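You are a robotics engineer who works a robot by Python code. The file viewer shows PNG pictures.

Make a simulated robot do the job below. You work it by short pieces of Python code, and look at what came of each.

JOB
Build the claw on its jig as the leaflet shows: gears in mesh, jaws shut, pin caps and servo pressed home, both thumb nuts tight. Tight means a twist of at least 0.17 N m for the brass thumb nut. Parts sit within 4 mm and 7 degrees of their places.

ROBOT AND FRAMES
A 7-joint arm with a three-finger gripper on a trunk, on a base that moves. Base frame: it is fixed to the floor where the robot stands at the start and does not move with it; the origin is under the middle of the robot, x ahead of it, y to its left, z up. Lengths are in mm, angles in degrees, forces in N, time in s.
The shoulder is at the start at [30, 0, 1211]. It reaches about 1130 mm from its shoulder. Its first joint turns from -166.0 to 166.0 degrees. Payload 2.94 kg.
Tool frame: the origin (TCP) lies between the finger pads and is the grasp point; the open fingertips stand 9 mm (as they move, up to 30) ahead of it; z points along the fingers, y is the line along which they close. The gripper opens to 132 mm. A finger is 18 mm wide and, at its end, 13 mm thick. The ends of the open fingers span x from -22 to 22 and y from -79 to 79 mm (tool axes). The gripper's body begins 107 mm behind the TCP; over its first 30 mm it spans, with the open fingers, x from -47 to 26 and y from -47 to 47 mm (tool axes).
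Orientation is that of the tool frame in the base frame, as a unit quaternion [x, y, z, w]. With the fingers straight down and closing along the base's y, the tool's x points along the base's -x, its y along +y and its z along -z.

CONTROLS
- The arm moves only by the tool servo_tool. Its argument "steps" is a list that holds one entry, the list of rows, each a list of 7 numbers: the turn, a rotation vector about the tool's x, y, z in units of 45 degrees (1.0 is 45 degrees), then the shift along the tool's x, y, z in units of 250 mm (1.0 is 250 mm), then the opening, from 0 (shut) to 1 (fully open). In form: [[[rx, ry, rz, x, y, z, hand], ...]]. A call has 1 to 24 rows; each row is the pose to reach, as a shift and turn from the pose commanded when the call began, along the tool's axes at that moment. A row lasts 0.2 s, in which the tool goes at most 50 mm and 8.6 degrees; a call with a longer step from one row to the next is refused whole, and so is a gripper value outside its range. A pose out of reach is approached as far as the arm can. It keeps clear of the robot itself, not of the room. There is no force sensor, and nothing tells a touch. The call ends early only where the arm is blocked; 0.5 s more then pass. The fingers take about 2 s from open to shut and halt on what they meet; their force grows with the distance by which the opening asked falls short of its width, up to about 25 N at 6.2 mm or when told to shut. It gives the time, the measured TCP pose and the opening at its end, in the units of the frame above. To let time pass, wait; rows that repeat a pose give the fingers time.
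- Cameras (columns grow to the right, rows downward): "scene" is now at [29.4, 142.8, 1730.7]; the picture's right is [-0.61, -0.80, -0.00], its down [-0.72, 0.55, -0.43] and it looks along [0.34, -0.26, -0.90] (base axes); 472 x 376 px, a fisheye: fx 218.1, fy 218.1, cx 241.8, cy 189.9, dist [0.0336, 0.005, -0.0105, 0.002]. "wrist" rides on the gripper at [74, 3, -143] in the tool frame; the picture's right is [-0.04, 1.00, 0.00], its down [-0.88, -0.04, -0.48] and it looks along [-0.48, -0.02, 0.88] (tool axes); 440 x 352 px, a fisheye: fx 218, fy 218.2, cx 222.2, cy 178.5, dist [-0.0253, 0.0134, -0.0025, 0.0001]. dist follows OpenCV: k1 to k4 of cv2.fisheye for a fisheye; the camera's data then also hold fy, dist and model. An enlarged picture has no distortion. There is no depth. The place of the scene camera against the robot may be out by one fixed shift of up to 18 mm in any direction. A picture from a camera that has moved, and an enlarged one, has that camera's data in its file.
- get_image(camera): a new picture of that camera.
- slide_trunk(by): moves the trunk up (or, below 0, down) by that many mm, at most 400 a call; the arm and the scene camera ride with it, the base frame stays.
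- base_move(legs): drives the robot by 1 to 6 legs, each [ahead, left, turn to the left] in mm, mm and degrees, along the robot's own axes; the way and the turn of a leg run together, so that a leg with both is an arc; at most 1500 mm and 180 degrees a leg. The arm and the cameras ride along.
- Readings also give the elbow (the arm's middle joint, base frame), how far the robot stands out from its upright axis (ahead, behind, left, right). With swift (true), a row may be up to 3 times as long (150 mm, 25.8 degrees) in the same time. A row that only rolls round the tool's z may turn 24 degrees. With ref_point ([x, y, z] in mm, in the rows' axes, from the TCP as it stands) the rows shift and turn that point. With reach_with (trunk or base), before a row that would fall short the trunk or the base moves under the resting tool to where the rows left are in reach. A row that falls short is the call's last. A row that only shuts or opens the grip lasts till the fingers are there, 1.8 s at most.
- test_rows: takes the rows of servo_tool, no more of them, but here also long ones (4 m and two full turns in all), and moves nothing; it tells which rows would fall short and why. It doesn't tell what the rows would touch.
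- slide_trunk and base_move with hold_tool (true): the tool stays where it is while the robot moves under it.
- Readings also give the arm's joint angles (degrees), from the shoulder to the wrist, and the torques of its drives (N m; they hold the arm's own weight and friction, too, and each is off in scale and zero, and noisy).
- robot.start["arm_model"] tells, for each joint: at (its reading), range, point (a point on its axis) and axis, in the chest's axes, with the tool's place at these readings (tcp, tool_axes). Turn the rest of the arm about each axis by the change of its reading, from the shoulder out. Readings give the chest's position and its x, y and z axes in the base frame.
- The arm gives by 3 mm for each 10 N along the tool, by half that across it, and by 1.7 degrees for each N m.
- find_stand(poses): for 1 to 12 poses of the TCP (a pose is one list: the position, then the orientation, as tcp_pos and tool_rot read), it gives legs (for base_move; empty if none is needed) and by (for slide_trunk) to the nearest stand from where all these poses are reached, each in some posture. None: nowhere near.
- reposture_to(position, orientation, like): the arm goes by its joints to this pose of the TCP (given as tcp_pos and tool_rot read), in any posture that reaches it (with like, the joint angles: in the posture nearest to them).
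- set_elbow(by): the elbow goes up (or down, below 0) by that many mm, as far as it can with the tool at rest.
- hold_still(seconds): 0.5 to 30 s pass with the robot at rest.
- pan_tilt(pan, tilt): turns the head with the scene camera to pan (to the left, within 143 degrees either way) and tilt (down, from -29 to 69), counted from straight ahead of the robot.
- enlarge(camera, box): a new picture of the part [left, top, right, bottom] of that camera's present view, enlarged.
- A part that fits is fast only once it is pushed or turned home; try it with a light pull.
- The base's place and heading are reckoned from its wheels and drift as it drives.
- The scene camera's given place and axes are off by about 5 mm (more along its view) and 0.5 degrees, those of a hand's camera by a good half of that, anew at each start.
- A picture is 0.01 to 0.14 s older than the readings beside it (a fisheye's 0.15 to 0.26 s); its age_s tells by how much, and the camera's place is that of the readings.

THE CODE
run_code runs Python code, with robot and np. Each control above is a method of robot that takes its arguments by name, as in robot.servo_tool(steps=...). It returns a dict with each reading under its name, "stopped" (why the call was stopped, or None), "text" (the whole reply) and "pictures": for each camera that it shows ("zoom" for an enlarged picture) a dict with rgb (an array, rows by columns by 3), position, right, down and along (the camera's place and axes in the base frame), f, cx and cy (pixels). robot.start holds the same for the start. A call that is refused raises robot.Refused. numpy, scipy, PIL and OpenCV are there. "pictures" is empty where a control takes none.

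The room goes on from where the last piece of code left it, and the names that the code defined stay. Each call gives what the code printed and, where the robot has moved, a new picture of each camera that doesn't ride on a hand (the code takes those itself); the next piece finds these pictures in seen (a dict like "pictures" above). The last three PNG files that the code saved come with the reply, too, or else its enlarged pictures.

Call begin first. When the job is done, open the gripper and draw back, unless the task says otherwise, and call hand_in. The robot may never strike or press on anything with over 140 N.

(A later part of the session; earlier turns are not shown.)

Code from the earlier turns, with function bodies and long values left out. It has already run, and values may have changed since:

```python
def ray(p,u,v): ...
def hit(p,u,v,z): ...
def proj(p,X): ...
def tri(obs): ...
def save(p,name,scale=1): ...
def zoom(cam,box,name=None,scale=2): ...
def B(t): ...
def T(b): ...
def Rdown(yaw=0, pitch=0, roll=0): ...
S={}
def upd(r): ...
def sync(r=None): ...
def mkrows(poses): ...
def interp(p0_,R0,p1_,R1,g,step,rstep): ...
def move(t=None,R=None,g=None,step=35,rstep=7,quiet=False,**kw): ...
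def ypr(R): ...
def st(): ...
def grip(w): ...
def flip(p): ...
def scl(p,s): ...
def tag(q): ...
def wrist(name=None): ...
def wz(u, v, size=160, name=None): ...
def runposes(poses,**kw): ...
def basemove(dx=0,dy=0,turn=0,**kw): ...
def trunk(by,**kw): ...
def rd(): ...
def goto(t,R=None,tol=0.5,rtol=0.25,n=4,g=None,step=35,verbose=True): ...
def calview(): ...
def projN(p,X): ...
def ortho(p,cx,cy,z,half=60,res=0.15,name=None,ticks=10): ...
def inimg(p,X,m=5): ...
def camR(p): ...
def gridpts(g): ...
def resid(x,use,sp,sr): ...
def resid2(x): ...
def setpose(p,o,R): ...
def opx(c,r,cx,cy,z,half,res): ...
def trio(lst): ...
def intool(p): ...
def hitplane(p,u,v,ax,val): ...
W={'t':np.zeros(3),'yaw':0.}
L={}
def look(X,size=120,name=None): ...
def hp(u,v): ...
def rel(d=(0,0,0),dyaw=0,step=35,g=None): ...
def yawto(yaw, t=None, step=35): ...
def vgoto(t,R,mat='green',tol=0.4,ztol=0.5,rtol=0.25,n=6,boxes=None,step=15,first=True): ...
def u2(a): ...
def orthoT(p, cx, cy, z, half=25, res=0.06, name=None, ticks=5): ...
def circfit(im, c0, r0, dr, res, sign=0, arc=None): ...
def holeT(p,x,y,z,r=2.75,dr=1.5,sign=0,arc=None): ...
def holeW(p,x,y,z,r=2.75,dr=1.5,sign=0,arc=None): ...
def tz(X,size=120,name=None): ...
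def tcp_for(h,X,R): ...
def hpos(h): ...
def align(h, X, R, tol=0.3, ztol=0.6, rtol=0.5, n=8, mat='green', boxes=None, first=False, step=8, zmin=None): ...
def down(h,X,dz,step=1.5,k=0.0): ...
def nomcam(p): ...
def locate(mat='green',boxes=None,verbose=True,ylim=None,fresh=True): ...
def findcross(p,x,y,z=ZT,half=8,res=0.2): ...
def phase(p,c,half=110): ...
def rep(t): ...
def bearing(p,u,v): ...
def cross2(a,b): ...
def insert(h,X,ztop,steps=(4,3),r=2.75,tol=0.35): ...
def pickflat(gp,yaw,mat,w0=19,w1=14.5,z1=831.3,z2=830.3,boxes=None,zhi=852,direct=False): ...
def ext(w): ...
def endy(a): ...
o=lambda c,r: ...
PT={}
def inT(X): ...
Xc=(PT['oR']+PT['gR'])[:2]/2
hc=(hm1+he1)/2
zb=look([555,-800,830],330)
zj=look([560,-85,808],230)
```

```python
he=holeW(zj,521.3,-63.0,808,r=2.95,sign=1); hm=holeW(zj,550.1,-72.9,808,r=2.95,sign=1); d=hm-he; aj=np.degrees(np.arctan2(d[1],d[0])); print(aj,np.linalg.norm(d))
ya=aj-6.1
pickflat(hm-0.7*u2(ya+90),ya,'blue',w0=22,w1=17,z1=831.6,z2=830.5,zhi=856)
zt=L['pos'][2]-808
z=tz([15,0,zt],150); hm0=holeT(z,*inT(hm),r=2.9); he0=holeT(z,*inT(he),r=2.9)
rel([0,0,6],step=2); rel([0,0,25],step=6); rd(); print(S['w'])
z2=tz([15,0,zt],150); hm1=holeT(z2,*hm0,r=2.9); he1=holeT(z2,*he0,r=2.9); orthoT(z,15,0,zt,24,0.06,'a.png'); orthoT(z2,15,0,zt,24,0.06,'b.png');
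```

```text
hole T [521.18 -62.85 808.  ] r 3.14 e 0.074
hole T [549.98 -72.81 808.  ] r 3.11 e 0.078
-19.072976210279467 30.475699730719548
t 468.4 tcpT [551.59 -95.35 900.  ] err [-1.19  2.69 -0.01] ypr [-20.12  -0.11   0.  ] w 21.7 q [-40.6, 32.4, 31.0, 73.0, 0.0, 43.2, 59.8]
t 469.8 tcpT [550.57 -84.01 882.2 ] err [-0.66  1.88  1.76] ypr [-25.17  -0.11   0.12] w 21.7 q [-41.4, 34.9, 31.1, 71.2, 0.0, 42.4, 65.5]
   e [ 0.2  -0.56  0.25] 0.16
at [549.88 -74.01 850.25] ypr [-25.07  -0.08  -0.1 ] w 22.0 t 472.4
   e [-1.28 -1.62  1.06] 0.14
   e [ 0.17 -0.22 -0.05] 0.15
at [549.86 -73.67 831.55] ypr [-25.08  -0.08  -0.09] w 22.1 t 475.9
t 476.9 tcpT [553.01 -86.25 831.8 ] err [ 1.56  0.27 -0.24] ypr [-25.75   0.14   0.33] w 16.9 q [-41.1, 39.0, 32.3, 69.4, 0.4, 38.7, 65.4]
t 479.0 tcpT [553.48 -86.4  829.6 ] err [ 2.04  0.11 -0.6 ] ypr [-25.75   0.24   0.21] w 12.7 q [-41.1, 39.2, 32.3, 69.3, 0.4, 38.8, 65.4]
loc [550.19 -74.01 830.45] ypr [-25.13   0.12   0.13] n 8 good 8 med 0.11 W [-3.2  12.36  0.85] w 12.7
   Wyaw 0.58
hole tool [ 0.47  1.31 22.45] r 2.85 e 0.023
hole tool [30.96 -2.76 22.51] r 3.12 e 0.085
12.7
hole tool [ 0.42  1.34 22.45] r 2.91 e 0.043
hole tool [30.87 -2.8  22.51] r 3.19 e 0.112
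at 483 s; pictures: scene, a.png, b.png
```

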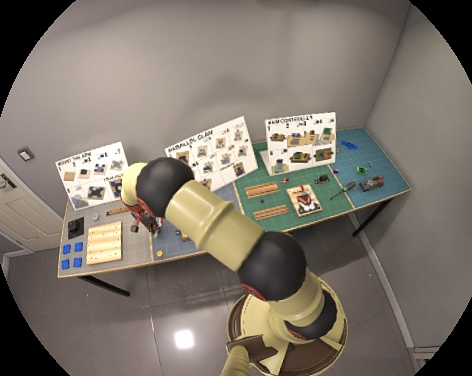

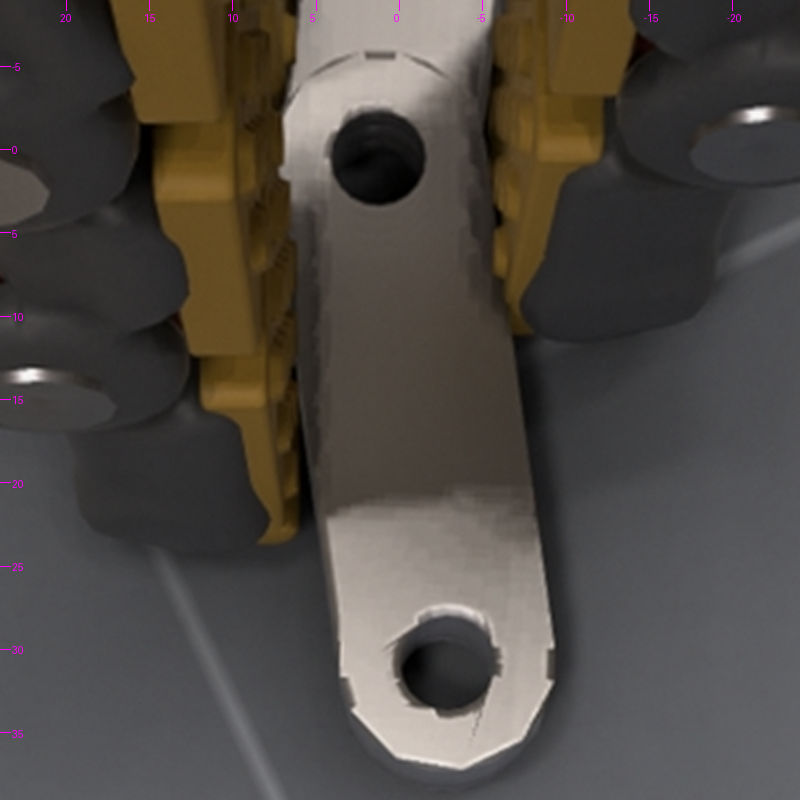

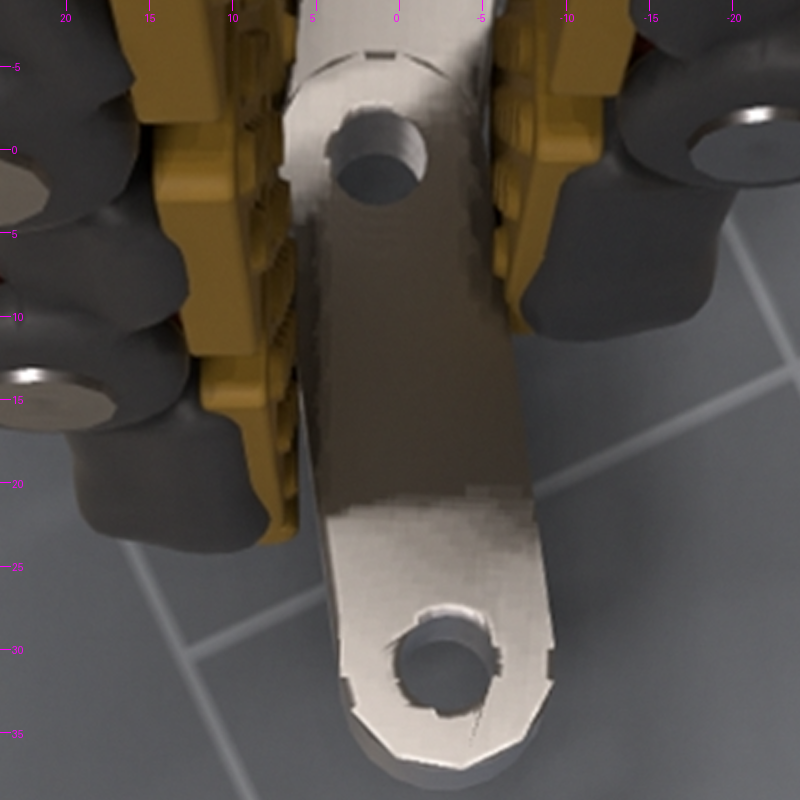

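```python
hm1=np.array([0.45,1.3,zt]); he1=np.array([30.8,-2.8,zt]); hc=(hm1+he1)/2
rel([0,0,90],step=20)
yawto(-18.3,rep([540,-600,950]),step=30)
W['t']=np.array([3,13,0.])
move(rep([625,-790,900]),step=25); locate(); locate()
zb=look([540,-770,835],130); ortho(zb,538,-768,836.2,25,0.06,'a.png',5); ortho(zb,538,-768,842.2,25,0.06,'b.png',5);
```

```text
t 489.1 tcpT [ 543.08 -613.95  945.8 ] err [-0.12 -1.59 -3.35] ypr [-18.52   0.     0.11] w 12.7 q [10.1, 10.0, 38.0, 96.8, 0.2, 35.0, 7.2]
t 491.9 tcpT [ 624.65 -805.27  897.7 ] err [ 2.65 -2.27 -2.3 ] ypr [-18.52   0.     0.11] w 12.7 q [25.5, 31.3, 31.9, 74.5, 0.3, 42.1, -8.3]
loc [ 627.18 -790.82  897.63] ypr [-17.85   0.07   0.14] n 36 good 33 med 0.07 W [ 3.52 14.24  1.03] w 12.7
   Wyaw 0.63
loc [ 627.62 -790.51  897.62] ypr [-17.84   0.08   0.15] n 35 good 33 med 0.07 W [ 4.02 14.43  1.02] w 12.7
   Wyaw 0.66
at 493 s; pictures: scene, a.png, b.png
```

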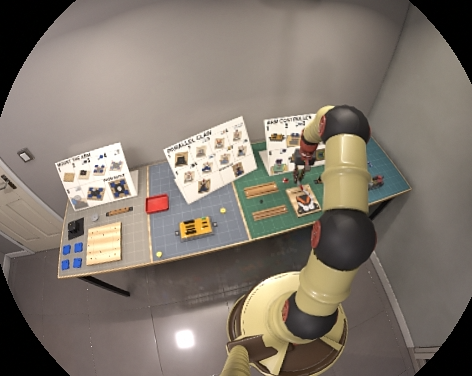

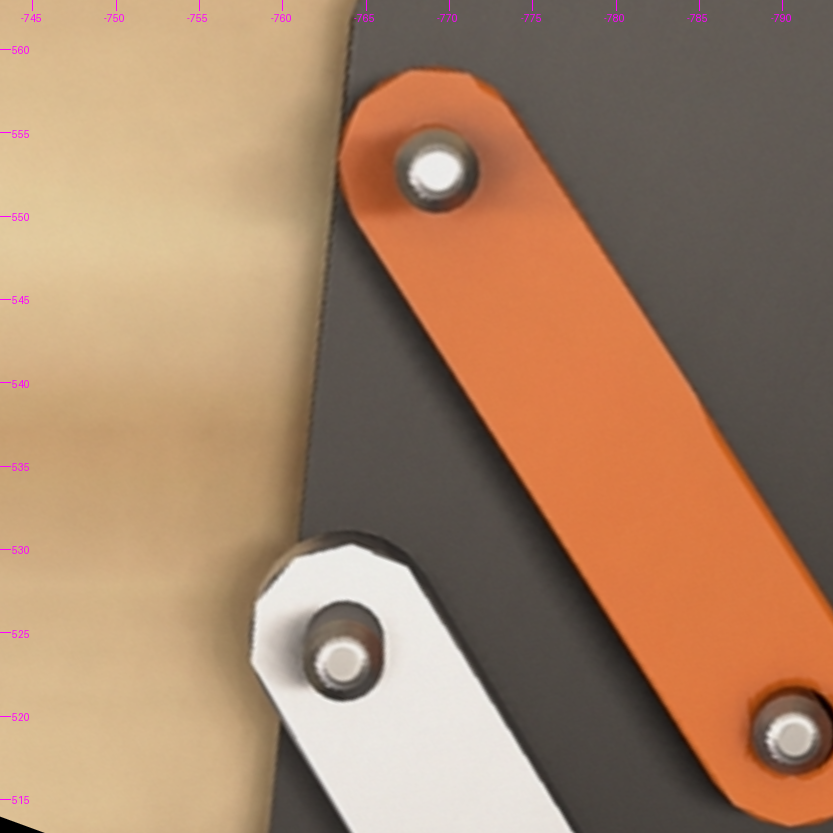

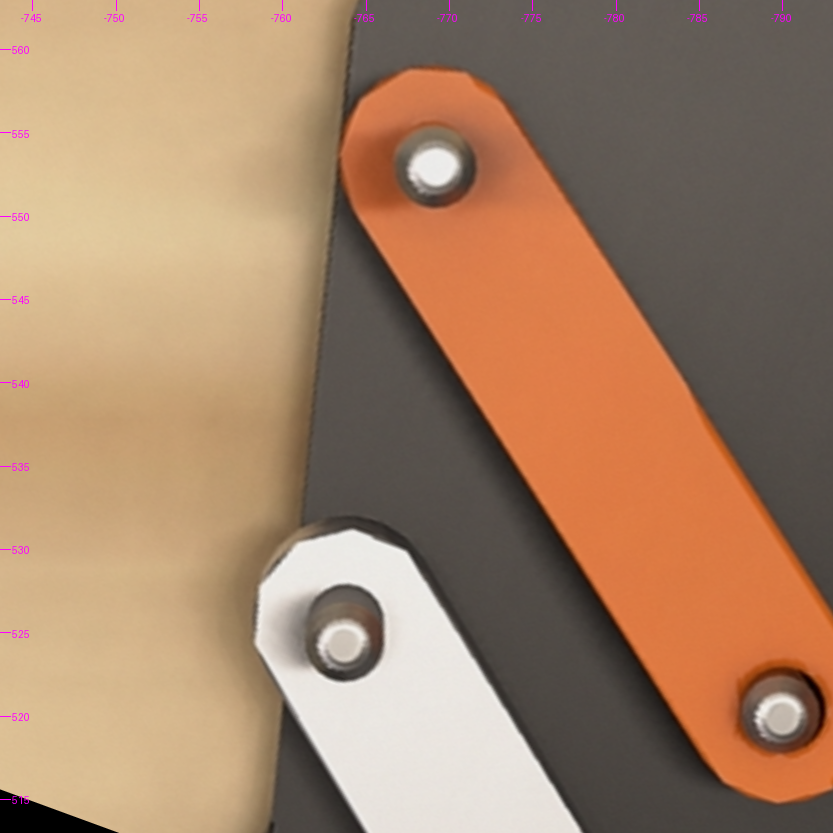

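```python
PT['oL'][:2]=[552.95,-769.18]; PT['gL'][:2]=[523.15,-763.63]
Xc=(PT['oL']+PT['gL'])[:2]/2; Rg=Rdown(-18.25)
move(rep(tcp_for(hc,[*Xc,872],Rg)),step=20); locate()
z=tz(hc,150); holeT(z,*hm1,r=2.9); holeT(z,*he1,r=2.9)
align(hc,[*Xc,858],Rg,tol=1,ztol=1.5,n=3,step=10)
align(hc,[*Xc,850],Rg,rtol=0.5,tol=0.42,ztol=0.8,n=10)
print(hpos(hm1)-PT['oL'],hpos(he1)-PT['gL'])
if np.linalg.norm(hpos(hc)[:2]-Xc)<0.5:
    down(hc,Xc,hpos(hc)[2]-843.6,k=0.3)
    print(hpos(hm1)-PT['oL'],hpos(he1)-PT['gL'])
z=tz(hc,150,'a.png'); holeT(z,*hm1,r=2.9);
```

```text
t 494.2 tcpT [ 549.76 -786.03  891.4 ] err [ 0.66 -1.01 -2.03] ypr [-18.52  -0.11   0.12] w 12.7 q [27.1, 22.5, 37.1, 85.5, 0.3, 34.7, -10.0]
loc [ 554.03 -773.29  890.2 ] ypr [-17.85   0.12   0.15] n 32 good 32 med 0.07 W [ 3.86 12.76 -1.2 ] w 12.7
   Wyaw 0.66
hole tool [ 0.36  1.34 22.45] r 2.88 e 0.024
hole tool [30.75 -2.77 22.45] r 3.27 e 0.043
   e [-1.35  0.82  0.78] 0.45
   e [-0.21  0.84  1.2 ] 0.34
point at [ 537.84 -765.56  859.2 ] tcp [ 552.84 -769.81  881.68] ypr [-18.57  -0.12  -0.01] w 12.7 t 497.8
   e [0.16 0.1  0.39] 0.33
point at [ 538.21 -766.3   850.39] tcp [ 553.22 -770.54  872.87] ypr [-18.55  -0.12  -0.02] w 12.7 t 499.1
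[ 0.3  -0.01  8.24] [ 0.02  0.21 13.99]
down: hole [ 538.19 -767.2   843.69] off [ 0.14 -0.8 ] lag -1.32 ypr [-18.56  -0.13  -0.01] tq [-36.73, -19.46, -10.27] w 12.7
[ 0.28 -0.91  1.54] [ 0.01 -0.69  7.28]
hole tool [ 0.37  1.35 22.45] r 2.86 e 0.021
at 501 s; pictures: scene, a.png
```

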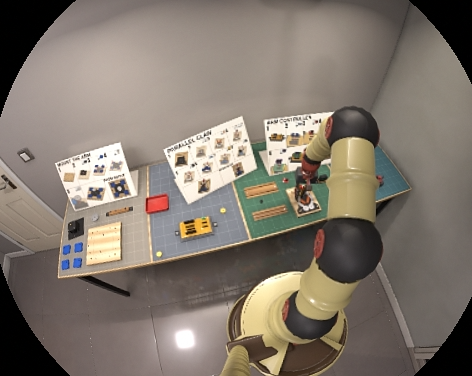

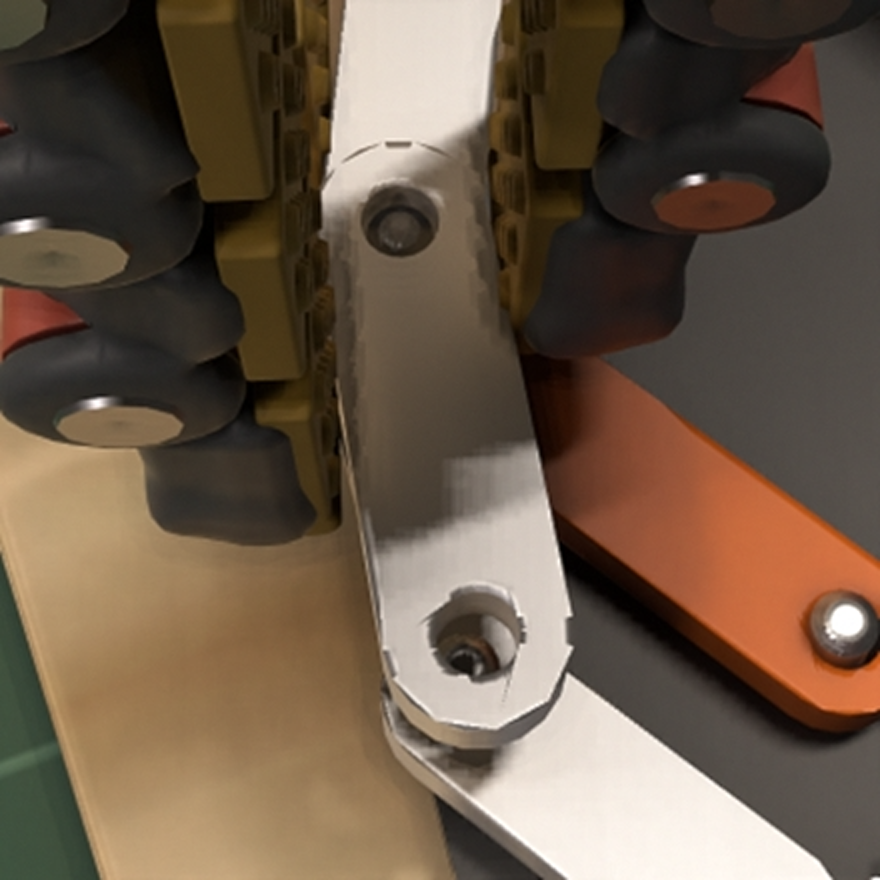

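```python
align(hc,[*Xc,843.5],Rg,rtol=0.6,tol=0.42,ztol=0.8,n=6)
down(hc,Xc,4,k=0.5); z=tz(hc,150,'a.png')
down(hc,Xc,2.5,k=0.5)
down(hc,Xc,max(0.5,hpos(hc)[2]-834.5),k=0.5); z=tz(hc,150,'b.png')
```

```text
e [-0.78 -0.01 -0.09] 0.33
   e [0.47 0.03 0.04] 0.33
   e [-0.03 -0.06 -0.75] 0.32
point at [ 538.02 -766.46  842.75] tcp [ 553.04 -770.7   865.24] ypr [-18.55  -0.12  -0.02] w 12.7 t 504.1
down: hole [ 537.37 -766.16  839.62] off [-0.68  0.24] lag -1.82 ypr [-18.56  -0.13  -0.01] tq [-36.16, -18.91, -10.08] w 12.7
down: hole [ 538.5  -766.55  837.67] off [ 0.45 -0.15] lag -2.12 ypr [-18.56  -0.13  -0.02] tq [-36.96, -20.04, -9.35] w 12.7
down: hole [ 538.17 -766.24  834.44] off [0.12 0.17] lag -0.64 ypr [-18.54  -0.08  -0.03] tq [-36.58, -18.78, -9.84] w 12.7
at 508 s; pictures: scene, a.png, b.png
```

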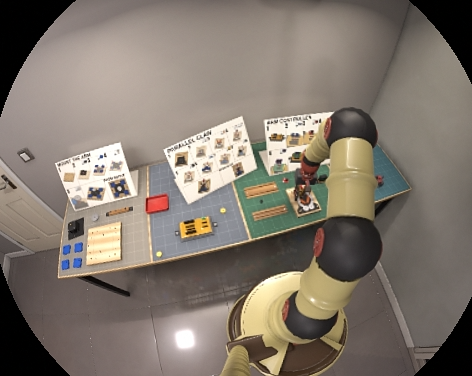

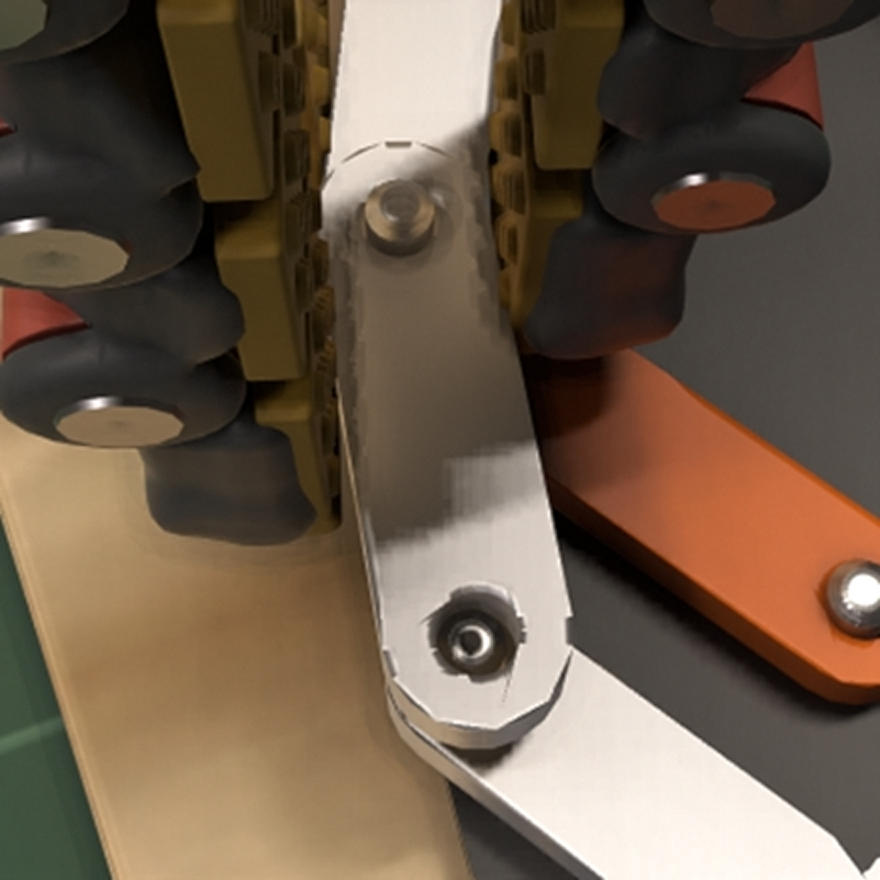

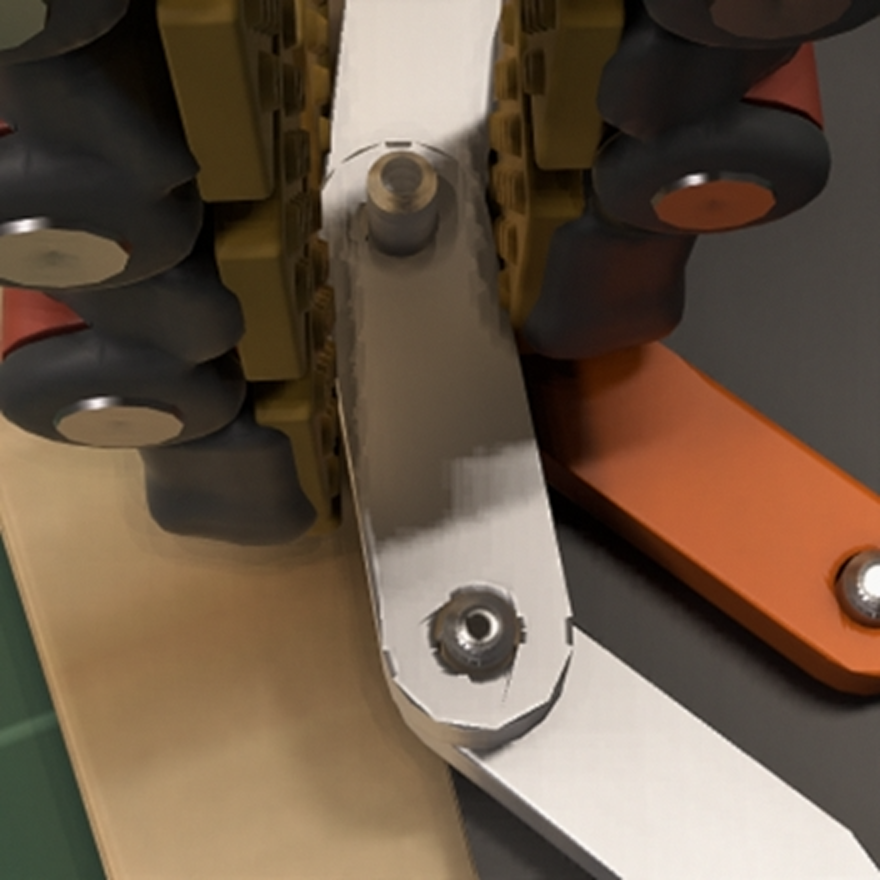

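```python
grip(18); rel([0,0,20],step=4); rel([0,0,20],step=15); grip(100)
yawto(0,rep([620,-800,900])); locate()
zb=look([555,-800,830],330); ortho(zb,555,-800,833.8,75,0.165,'b.png');
```

```text
t 508.8 tcpT [ 550.68 -783.8   857.4 ] err [ 1.1  -0.53 -0.64] ypr [-19.09  -0.    -0.11] w 17.3 q [26.8, 25.2, 38.4, 84.5, 0.1, 31.6, -8.8]
t 512.6 tcpT [ 550.27 -784.09  896.2 ] err [ 0.7  -0.82 -1.84] ypr [-19.09  -0.11   0.23] w 100.5 q [27.0, 21.9, 36.9, 85.9, 0.4, 35.0, -9.2]
t 513.7 tcpT [ 619.29 -814.9   897.5 ] err [ 1.4  -1.55 -2.99] ypr [ 0.01 -0.07  0.45] w 100.5 q [26.5, 31.2, 31.9, 74.5, 0.7, 42.3, -28.1]
loc [ 622.17 -800.1   898.62] ypr [ 0.46 -0.21  0.41] n 34 good 28 med 0.06 W [ 3.36 14.64  1.22] w 100.5
   Wyaw 0.56
at 514 s; pictures: scene, b.png
```

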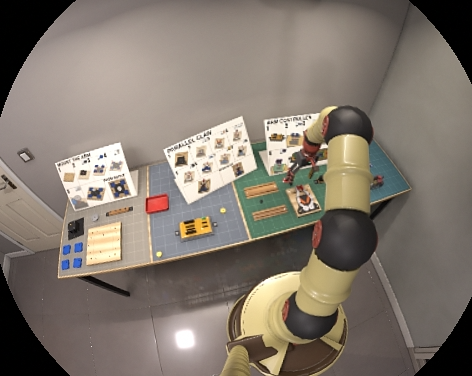

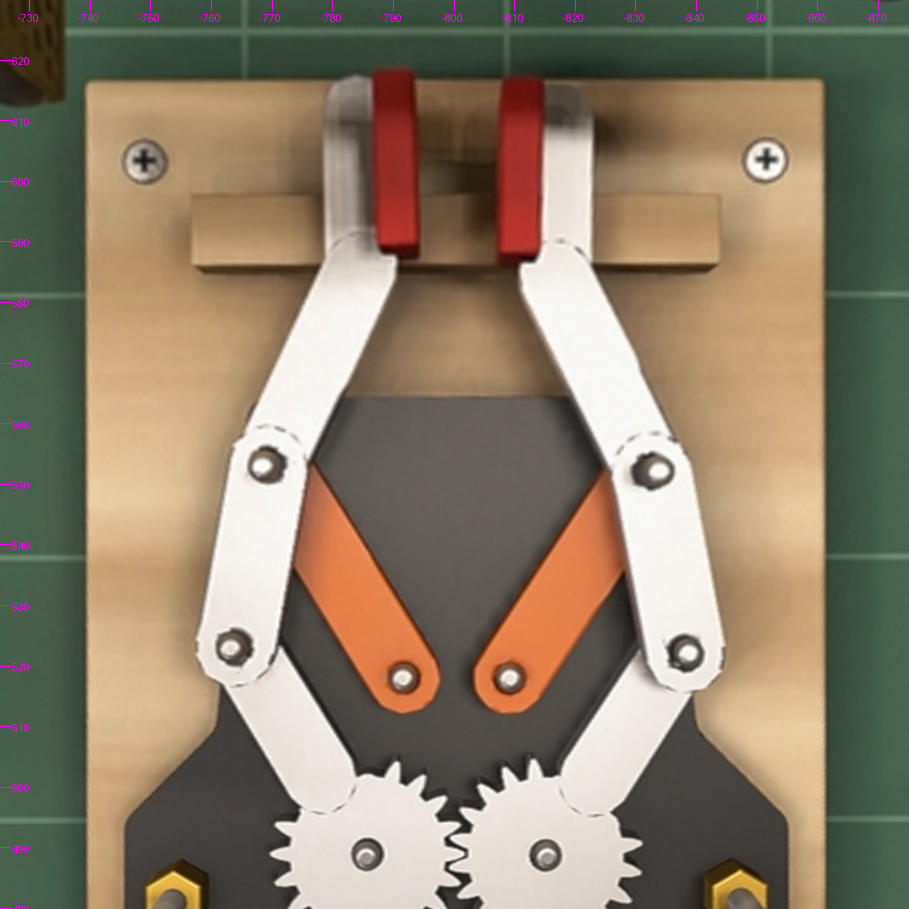

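```python
grip(56)
vgoto([611,-800.6,872],Rdown(0),tol=0.8,ztol=1.5,rtol=0.4,n=3)
vgoto([611,-800.6,858.8],Rdown(0),tol=0.5,ztol=0.5,rtol=0.5,n=5,first=False,step=4)
for w in (46,41,36,32.5): grip(w)
locate(); z=look([590,-800,833],200); ortho(z,590,-800,833.8,40,0.09,'a.png',5);
```

```text
t 515.3 tcpT [ 619.36 -815.34  897.9 ] err [ 1.47 -1.99 -2.59] ypr [-0.11 -0.03  0.23] w 56.3 q [26.5, 31.2, 31.9, 74.4, 0.4, 42.3, -27.7]
   e [-0.44  0.81  1.3 ] 0.16
   e [-0.41  0.4   0.54] 0.15
at [ 610.59 -800.2   872.54] ypr [ 0.13 -0.02  0.07] w 56.3 t 518.1
   e [ 0.1  -0.62 -1.  ] 0.16
   e [-0.27  0.46 -1.01] 0.16
   e [1.01 0.47 0.08] 0.16
   e [-0.11  0.08  0.14] 0.15
at [ 610.89 -800.52  858.94] ypr [ 0.13 -0.03  0.07] w 56.3 t 522.7
t 523.5 tcpT [ 607.1  -814.29  856.9 ] err [ 0.65 -0.03 -3.7 ] ypr [-0.58  0.11  0.02] w 45.5 q [26.8, 33.2, 33.8, 74.7, 0.2, 38.1, -27.6]
t 524.5 tcpT [ 607.46 -814.82  857.6 ] err [ 1.   -0.57 -3.  ] ypr [-0.47 -0.26  0.19] w 41.7 q [26.9, 32.9, 34.0, 75.0, 0.4, 37.6, -27.9]
t 525.3 tcpT [ 607.97 -814.87  857.8 ] err [ 1.51 -0.62 -2.8 ] ypr [-0.47  0.16 -0.32] w 36.6 q [26.7, 33.0, 33.9, 74.9, -0.3, 37.8, -27.1]
t 526.0 tcpT [ 607.84 -814.94  858.  ] err [ 1.39 -0.69 -2.6 ] ypr [-0.47  0.15 -0.21] w 32.8 q [26.8, 32.9, 33.9, 74.9, -0.2, 37.8, -27.1]
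loc [ 610.65 -800.39  858.54] ypr [ 0.11 -0.01 -0.19] n 37 good 35 med 0.07 W [ 3.04 14.58  0.54] w 32.8
   Wyaw 0.59
at 527 s; pictures: scene, a.png
```

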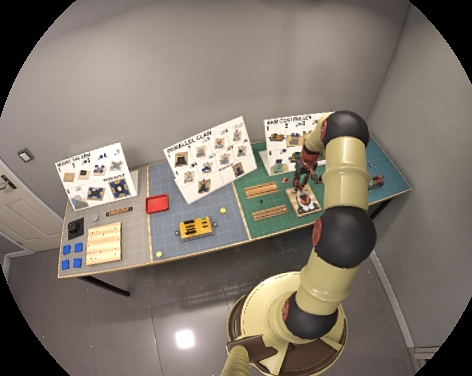

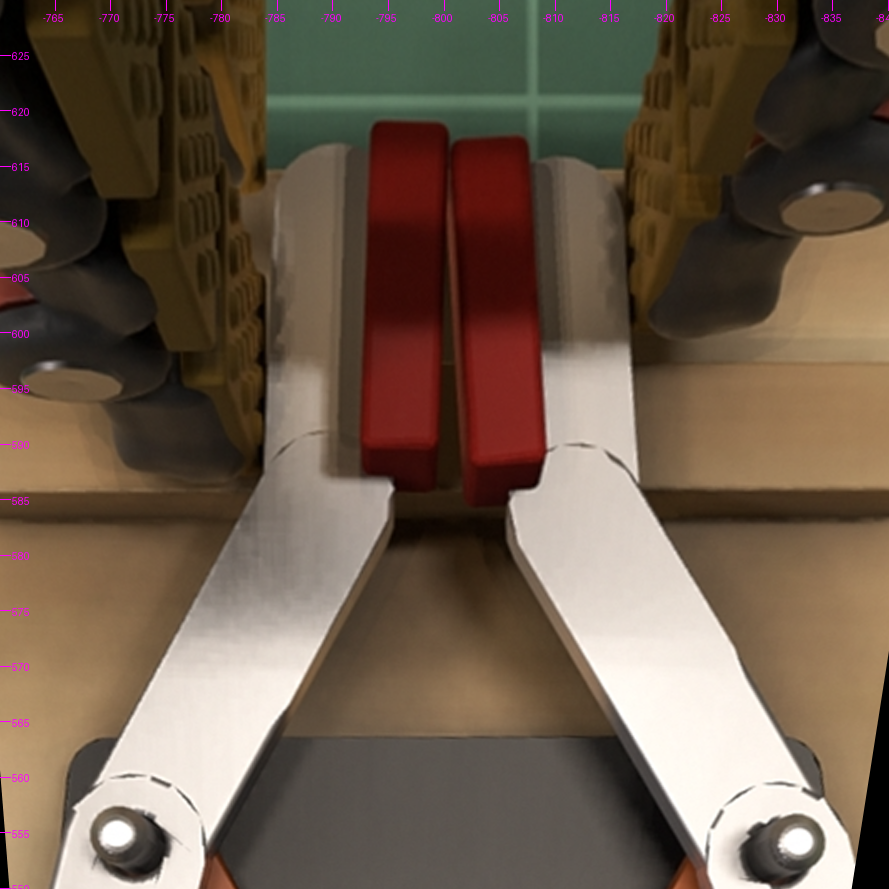

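```python
grip(28.5); rd()
locate(); z=look([590,-800,833],200); ortho(z,590,-800,833.8,40,0.09,'a.png',5);
grip(45); rel([0,0,30],step=8); grip(90); locate()
zb=look([555,-800,830],330); ortho(zb,555,-800,833.8,75,0.165,'b.png');
```

```text
t 527.3 tcpT [ 608.18 -814.52  858.8 ] err [ 1.73 -0.27 -1.8 ] ypr [-0.46  0.    0.  ] w 31.1 q [26.8, 33.0, 33.8, 74.8, -0.1, 37.9, -27.3]
loc [ 611.84 -800.99  858.83] ypr [ 0.1  -0.09 -0.11] n 37 good 35 med 0.06 W [ 3.79 13.6  -0.17] w 31.1
   Wyaw 0.57
t 529.1 tcpT [ 606.72 -813.85  858.4 ] err [ 0.26  0.4  -2.2 ] ypr [-0.35  0.    0.  ] w 44.8 q [26.8, 33.0, 33.9, 74.9, 0.0, 37.9, -27.3]
t 531.5 tcpT [ 607.58 -814.44  889.1 ] err [ 1.13 -0.19 -1.5 ] ypr [-0.35  0.13 -0.1 ] w 90.1 q [26.9, 30.7, 32.8, 75.8, 0.1, 40.6, -27.5]
loc [ 611.32 -801.23  889.36] ypr [0.11 0.14 0.12] n 34 good 31 med 0.06 W [ 3.83 13.18  0.36] w 90.1
   Wyaw 0.50
at 532 s; pictures: scene, a.png, b.png
```

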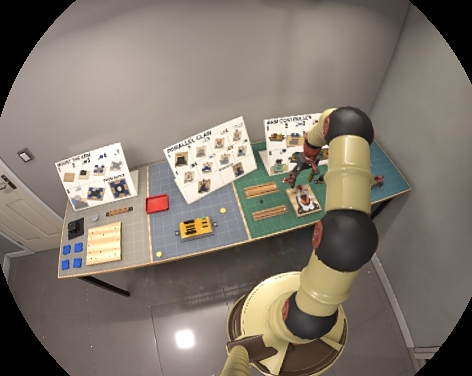

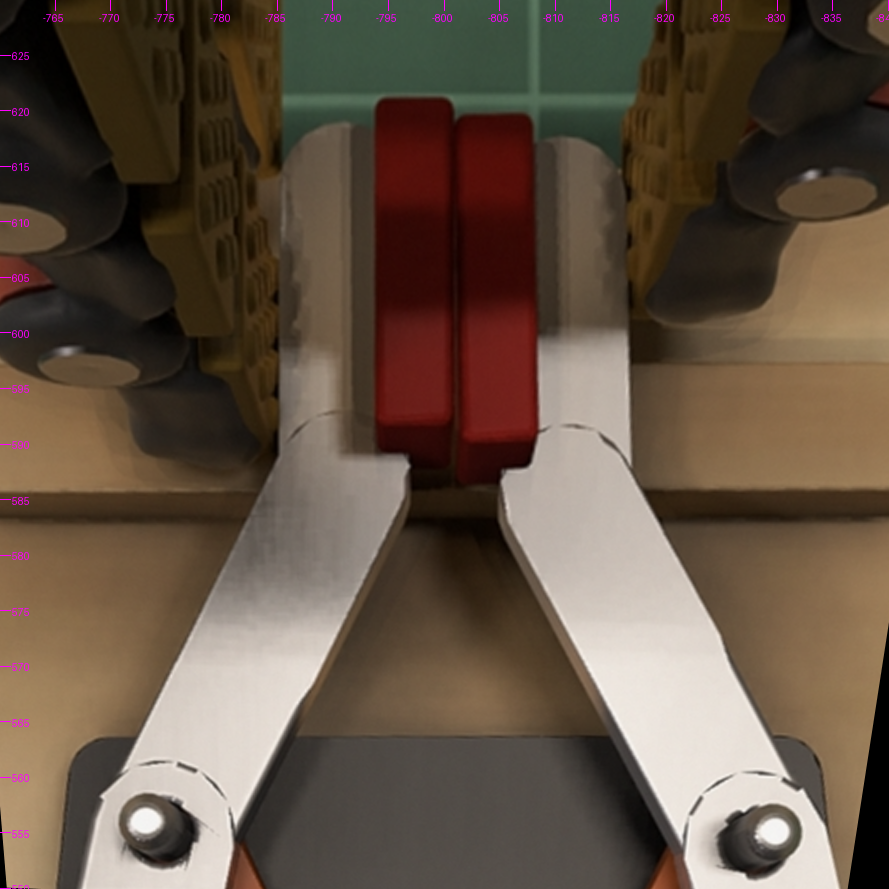

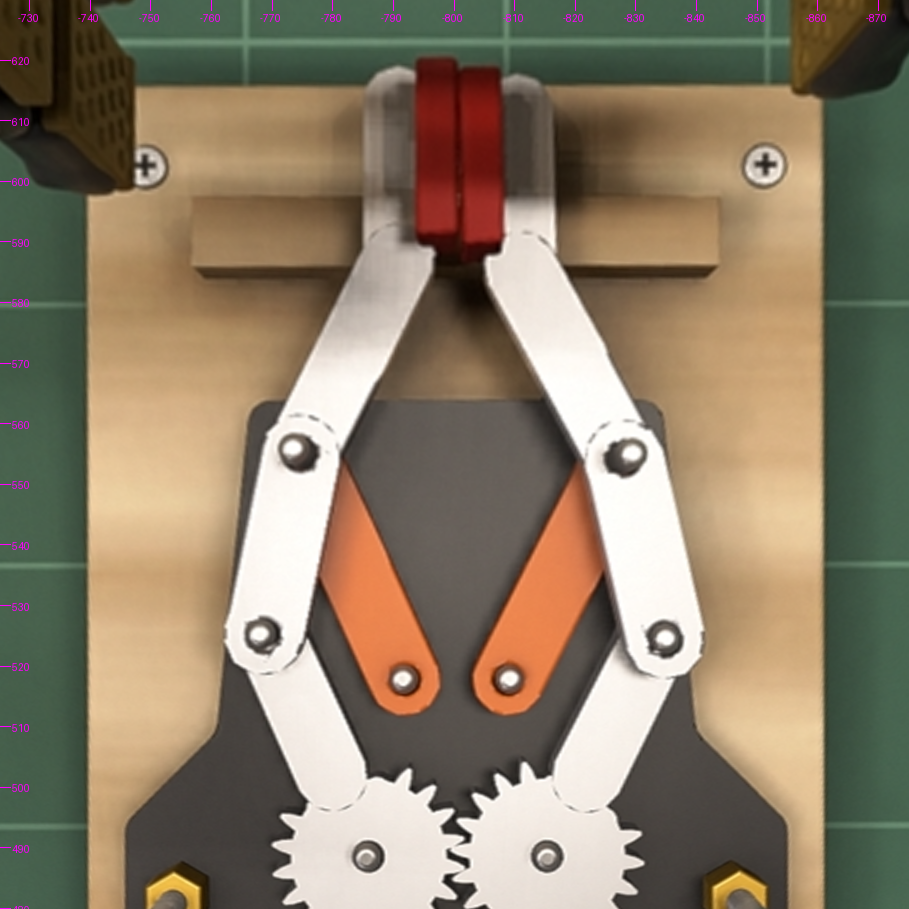

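```python
zp=look([555,-800,840],200); ortho(zp,555,-801,842.2,35,0.08,'c.png',5)
grip(40)
move(rep([590,-700,920])); move(rep([570,-585,890])); locate()
zc1=look([597,-585,808],110); ortho(zc1,597,-585,802,25,0.06,'a.png',5)
move(rep([660,-585,890])); locate()
zc2=look([597,-585,808],110); ortho(zc2,597,-585,802,25,0.06,'b.png',5);
```

```text
t 533.2 tcpT [ 607.6  -814.03  888.5 ] err [ 1.15  0.23 -2.1 ] ypr [-0.35  0.    0.  ] w 39.1 q [27.0, 30.6, 32.9, 75.9, 0.3, 40.4, -27.8]
t 534.6 tcpT [ 588.34 -714.02  917.6 ] err [ 2.17 -0.84 -2.04] ypr [-0.35  0.02 -0.11] w 39.6 q [18.9, 20.6, 35.8, 85.9, 0.0, 37.4, -19.4]
t 536.5 tcpT [ 568.8  -597.03  888.5 ] err [ 2.63  1.15 -1.14] ypr [-0.35  0.    0.  ] w 39.6 q [7.8, 17.3, 39.7, 91.9, 0.0, 30.8, -8.4]
loc [ 568.75 -584.11  889.3 ] ypr [ 0.11 -0.08 -0.03] n 13 good 13 med 0.06 W [-0.12 13.05  0.6 ] w 39.6
   Wyaw 0.48
t 538.1 tcpT [ 658.27 -596.77  890.9 ] err [-1.85  1.28  1.5 ] ypr [-0.35  0.13 -0.1 ] w 39.6 q [6.5, 28.1, 34.1, 78.7, 0.0, 39.0, -7.0]
loc [ 658.61 -582.55  890.44] ypr [ 0.1  -0.06 -0.09] n 19 good 19 med 0.06 W [ 0.72 14.1  -0.26] w 39.6
   Wyaw 0.46
at 539 s; pictures: scene, c.png, a.png, b.png
```

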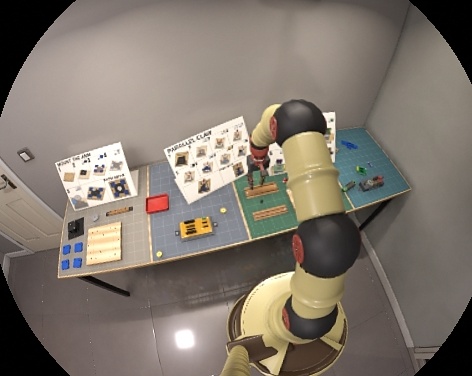

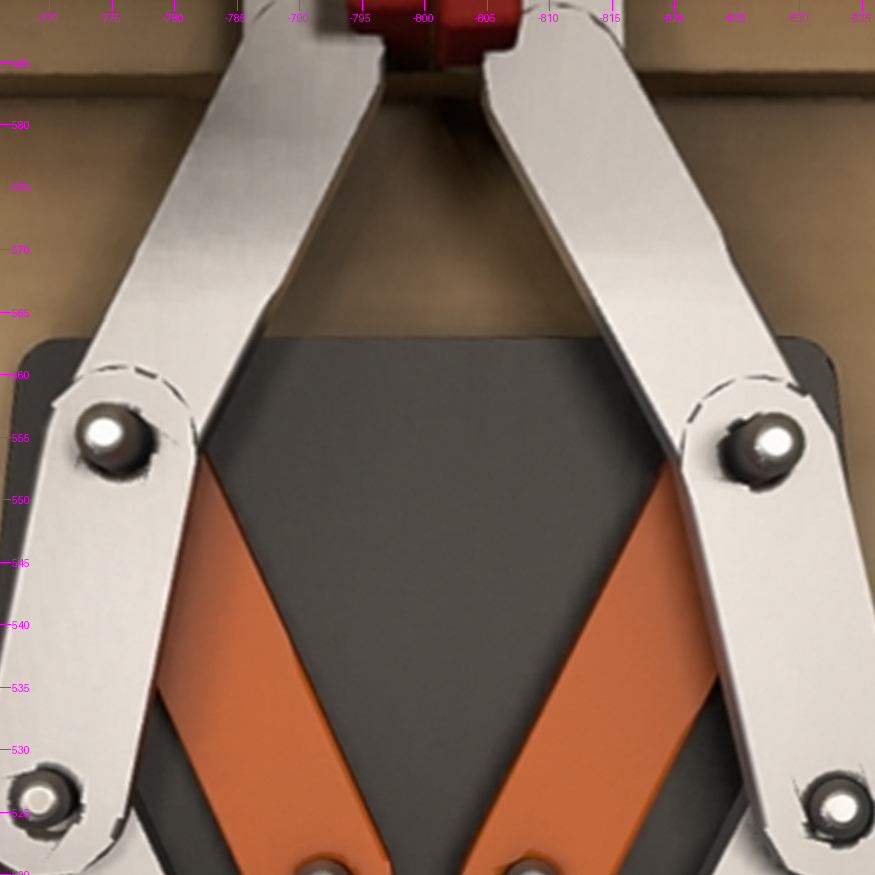

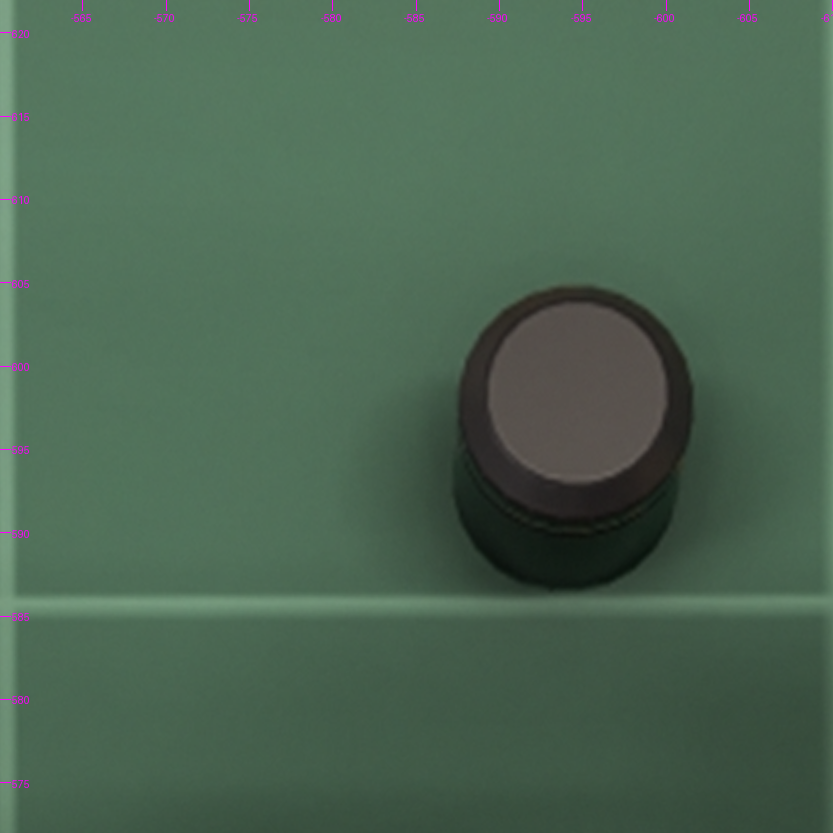

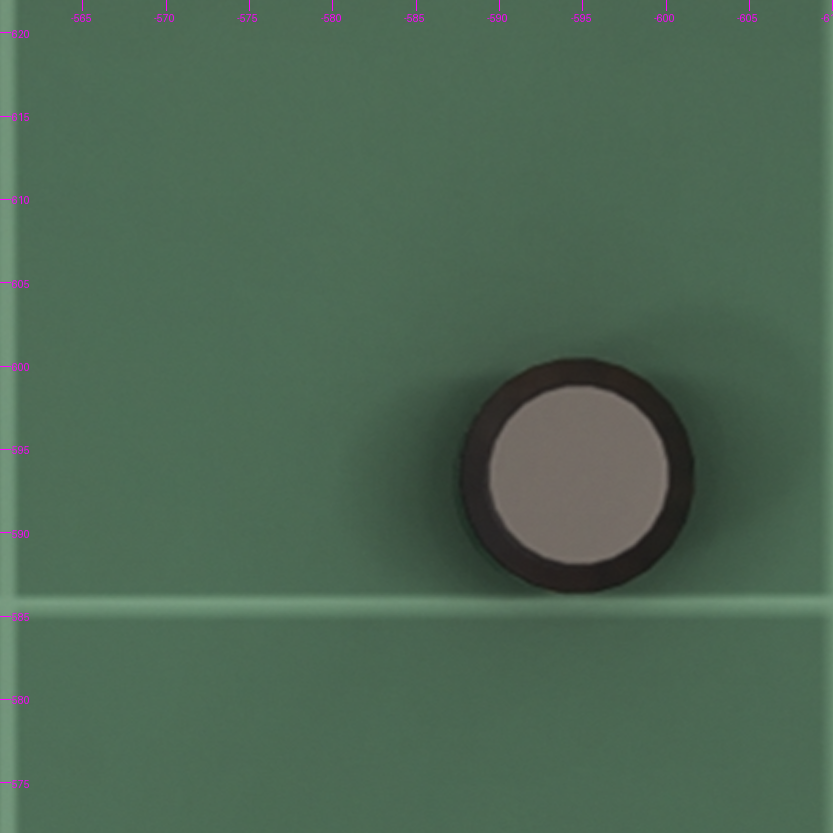

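```python
o=lambda c,r: opx(c,r,597,-585,802,25,0.06)
cp,res=trio([(zc1,o(578,393)),(zc2,o(579,475))]); print(cp,res)
o=lambda c,r: opx(c,r,555,-801,842.2,35,0.08)
PT['oL']=o(104,432); PT['oR']=o(776,441); print(PT)
pickflat(cp+[0,-0.6,0],0,'green',w0=22,w1=None,z1=832.5,z2=831.8,zhi=862)
zt=L['pos'][2]-cp[2]
z=tz([0,0,zt],110); c0=holeT(z,*inT(cp),r=5.1)
rel([0,0,6],step=2); rel([0,0,25],step=6); rd(); print(S['w'])
z2=tz([0,0,zt],110,'a.png'); c1=holeT(z2,*c0,r=5.1)
```

```text
[ 593.13 -593.99  813.82] [0.01 0.01]
{'oL': array([ 555.4 , -774.36,  842.2 ]), 'oR': array([ 554.68, -828.12,  842.2 ]), 'gL': array([ 523.15, -763.63,  836.37]), 'gR': array([ 522.54, -838.48,  836.01])}
t 539.3 tcpT [ 657.64 -597.1   891.  ] err [-2.48  0.95  1.6 ] ypr [-0.35  0.13 -0.1 ] w 22.7 q [6.5, 28.0, 34.2, 78.7, 0.0, 38.8, -7.0]
t 540.4 tcpT [ 592.97 -608.16  882.6 ] err [0.56 0.52 0.34] ypr [ 0.12 -0.47  0.04] w 22.7 q [8.6, 20.8, 38.6, 88.0, 0.2, 32.0, -9.8]
   e [-0.72 -0.41 -0.19] 0.15
at [ 592.41 -595.    855.81] ypr [ 0.07 -0.11 -0.08] w 22.7 t 542.8
   e [ 1.09 -0.51 -0.26] 0.13
   e [-0.34  0.53 -0.84] 0.13
   e [0.61 0.15 0.2 ] 0.14
at [ 593.74 -594.44  832.7 ] ypr [ 0.08 -0.08 -0.07] w 22.7 t 547.2
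t 549.3 tcpT [ 592.29 -607.32  831.1 ] err [ 0.62  0.51 -2.22] ypr [-0.46  0.02 -0.11] w 12.1 q [8.4, 25.7, 40.3, 85.5, 0.0, 28.1, -8.9]
loc [ 593.38 -594.07  831.82] ypr [ 0.07 -0.01 -0.09] n 8 good 8 med 0.05 W [ 1.09 13.25  0.72] w 12.1
   Wyaw 0.54
hole tool [-0.33  0.4  18.  ] r 5.56 e 0.105
12.1
hole tool [-0.35  0.4  18.  ] r 5.58 e 0.099
at 553 s; pictures: scene, a.png
```

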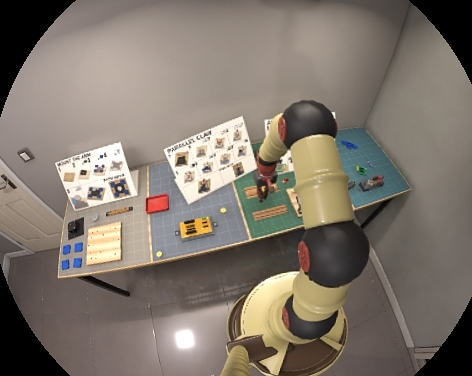

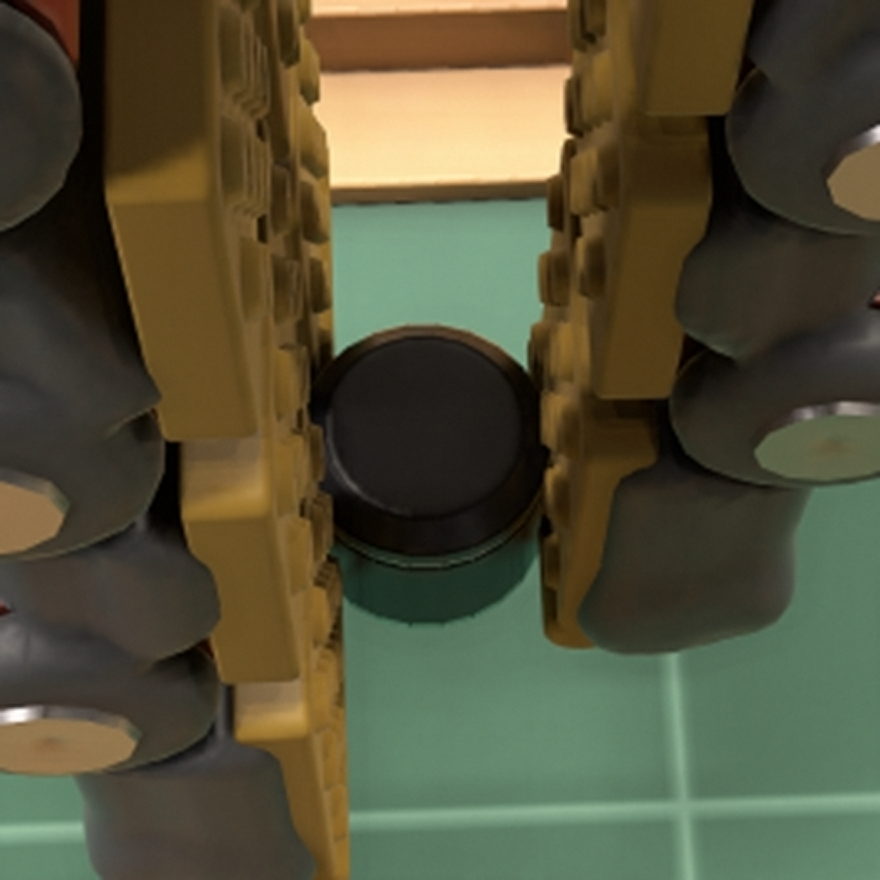

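```python
ct=holeT(z2,-0.2,0.5,18.0,r=5.1,dr=0.6); cb=holeT(z2,-0.1,0.5,29.82,r=6.7,dr=0.8,arc=(50,130))
orthoT(z2,0,0,18.0,12,0.03,'a.png',2)
rel([0,0,50],step=20)
move(rep([556,-774,900])); locate(); locate()
z=look([555,-774,840],110); ortho(z,555,-774,842.2,12,0.03,'b.png',2);
```

```text
hole tool [-0.27  1.03 18.  ] r 5.19 e 0.103
hole tool [-0.36  1.05 29.82] r 6.85 e 0.026
t 556.4 tcpT [ 555.34 -788.63  898.5 ] err [ 0.43 -1.38 -0.78] ypr [-0.46  0.06  0.36] w 12.1 q [27.3, 22.4, 36.4, 85.0, 0.6, 36.1, -28.3]
loc [ 558.46 -776.39  899.11] ypr [ 0.09 -0.02  0.37] n 32 good 32 med 0.06 W [ 3.12 12.25  0.71] w 12.1
   Wyaw 0.55
loc [ 558.46 -776.38  899.13] ypr [ 0.09 -0.02  0.38] n 32 good 32 med 0.06 W [ 3.1  12.16  0.73] w 12.1
   Wyaw 0.55
at 557 s; pictures: scene, a.png, b.png
```

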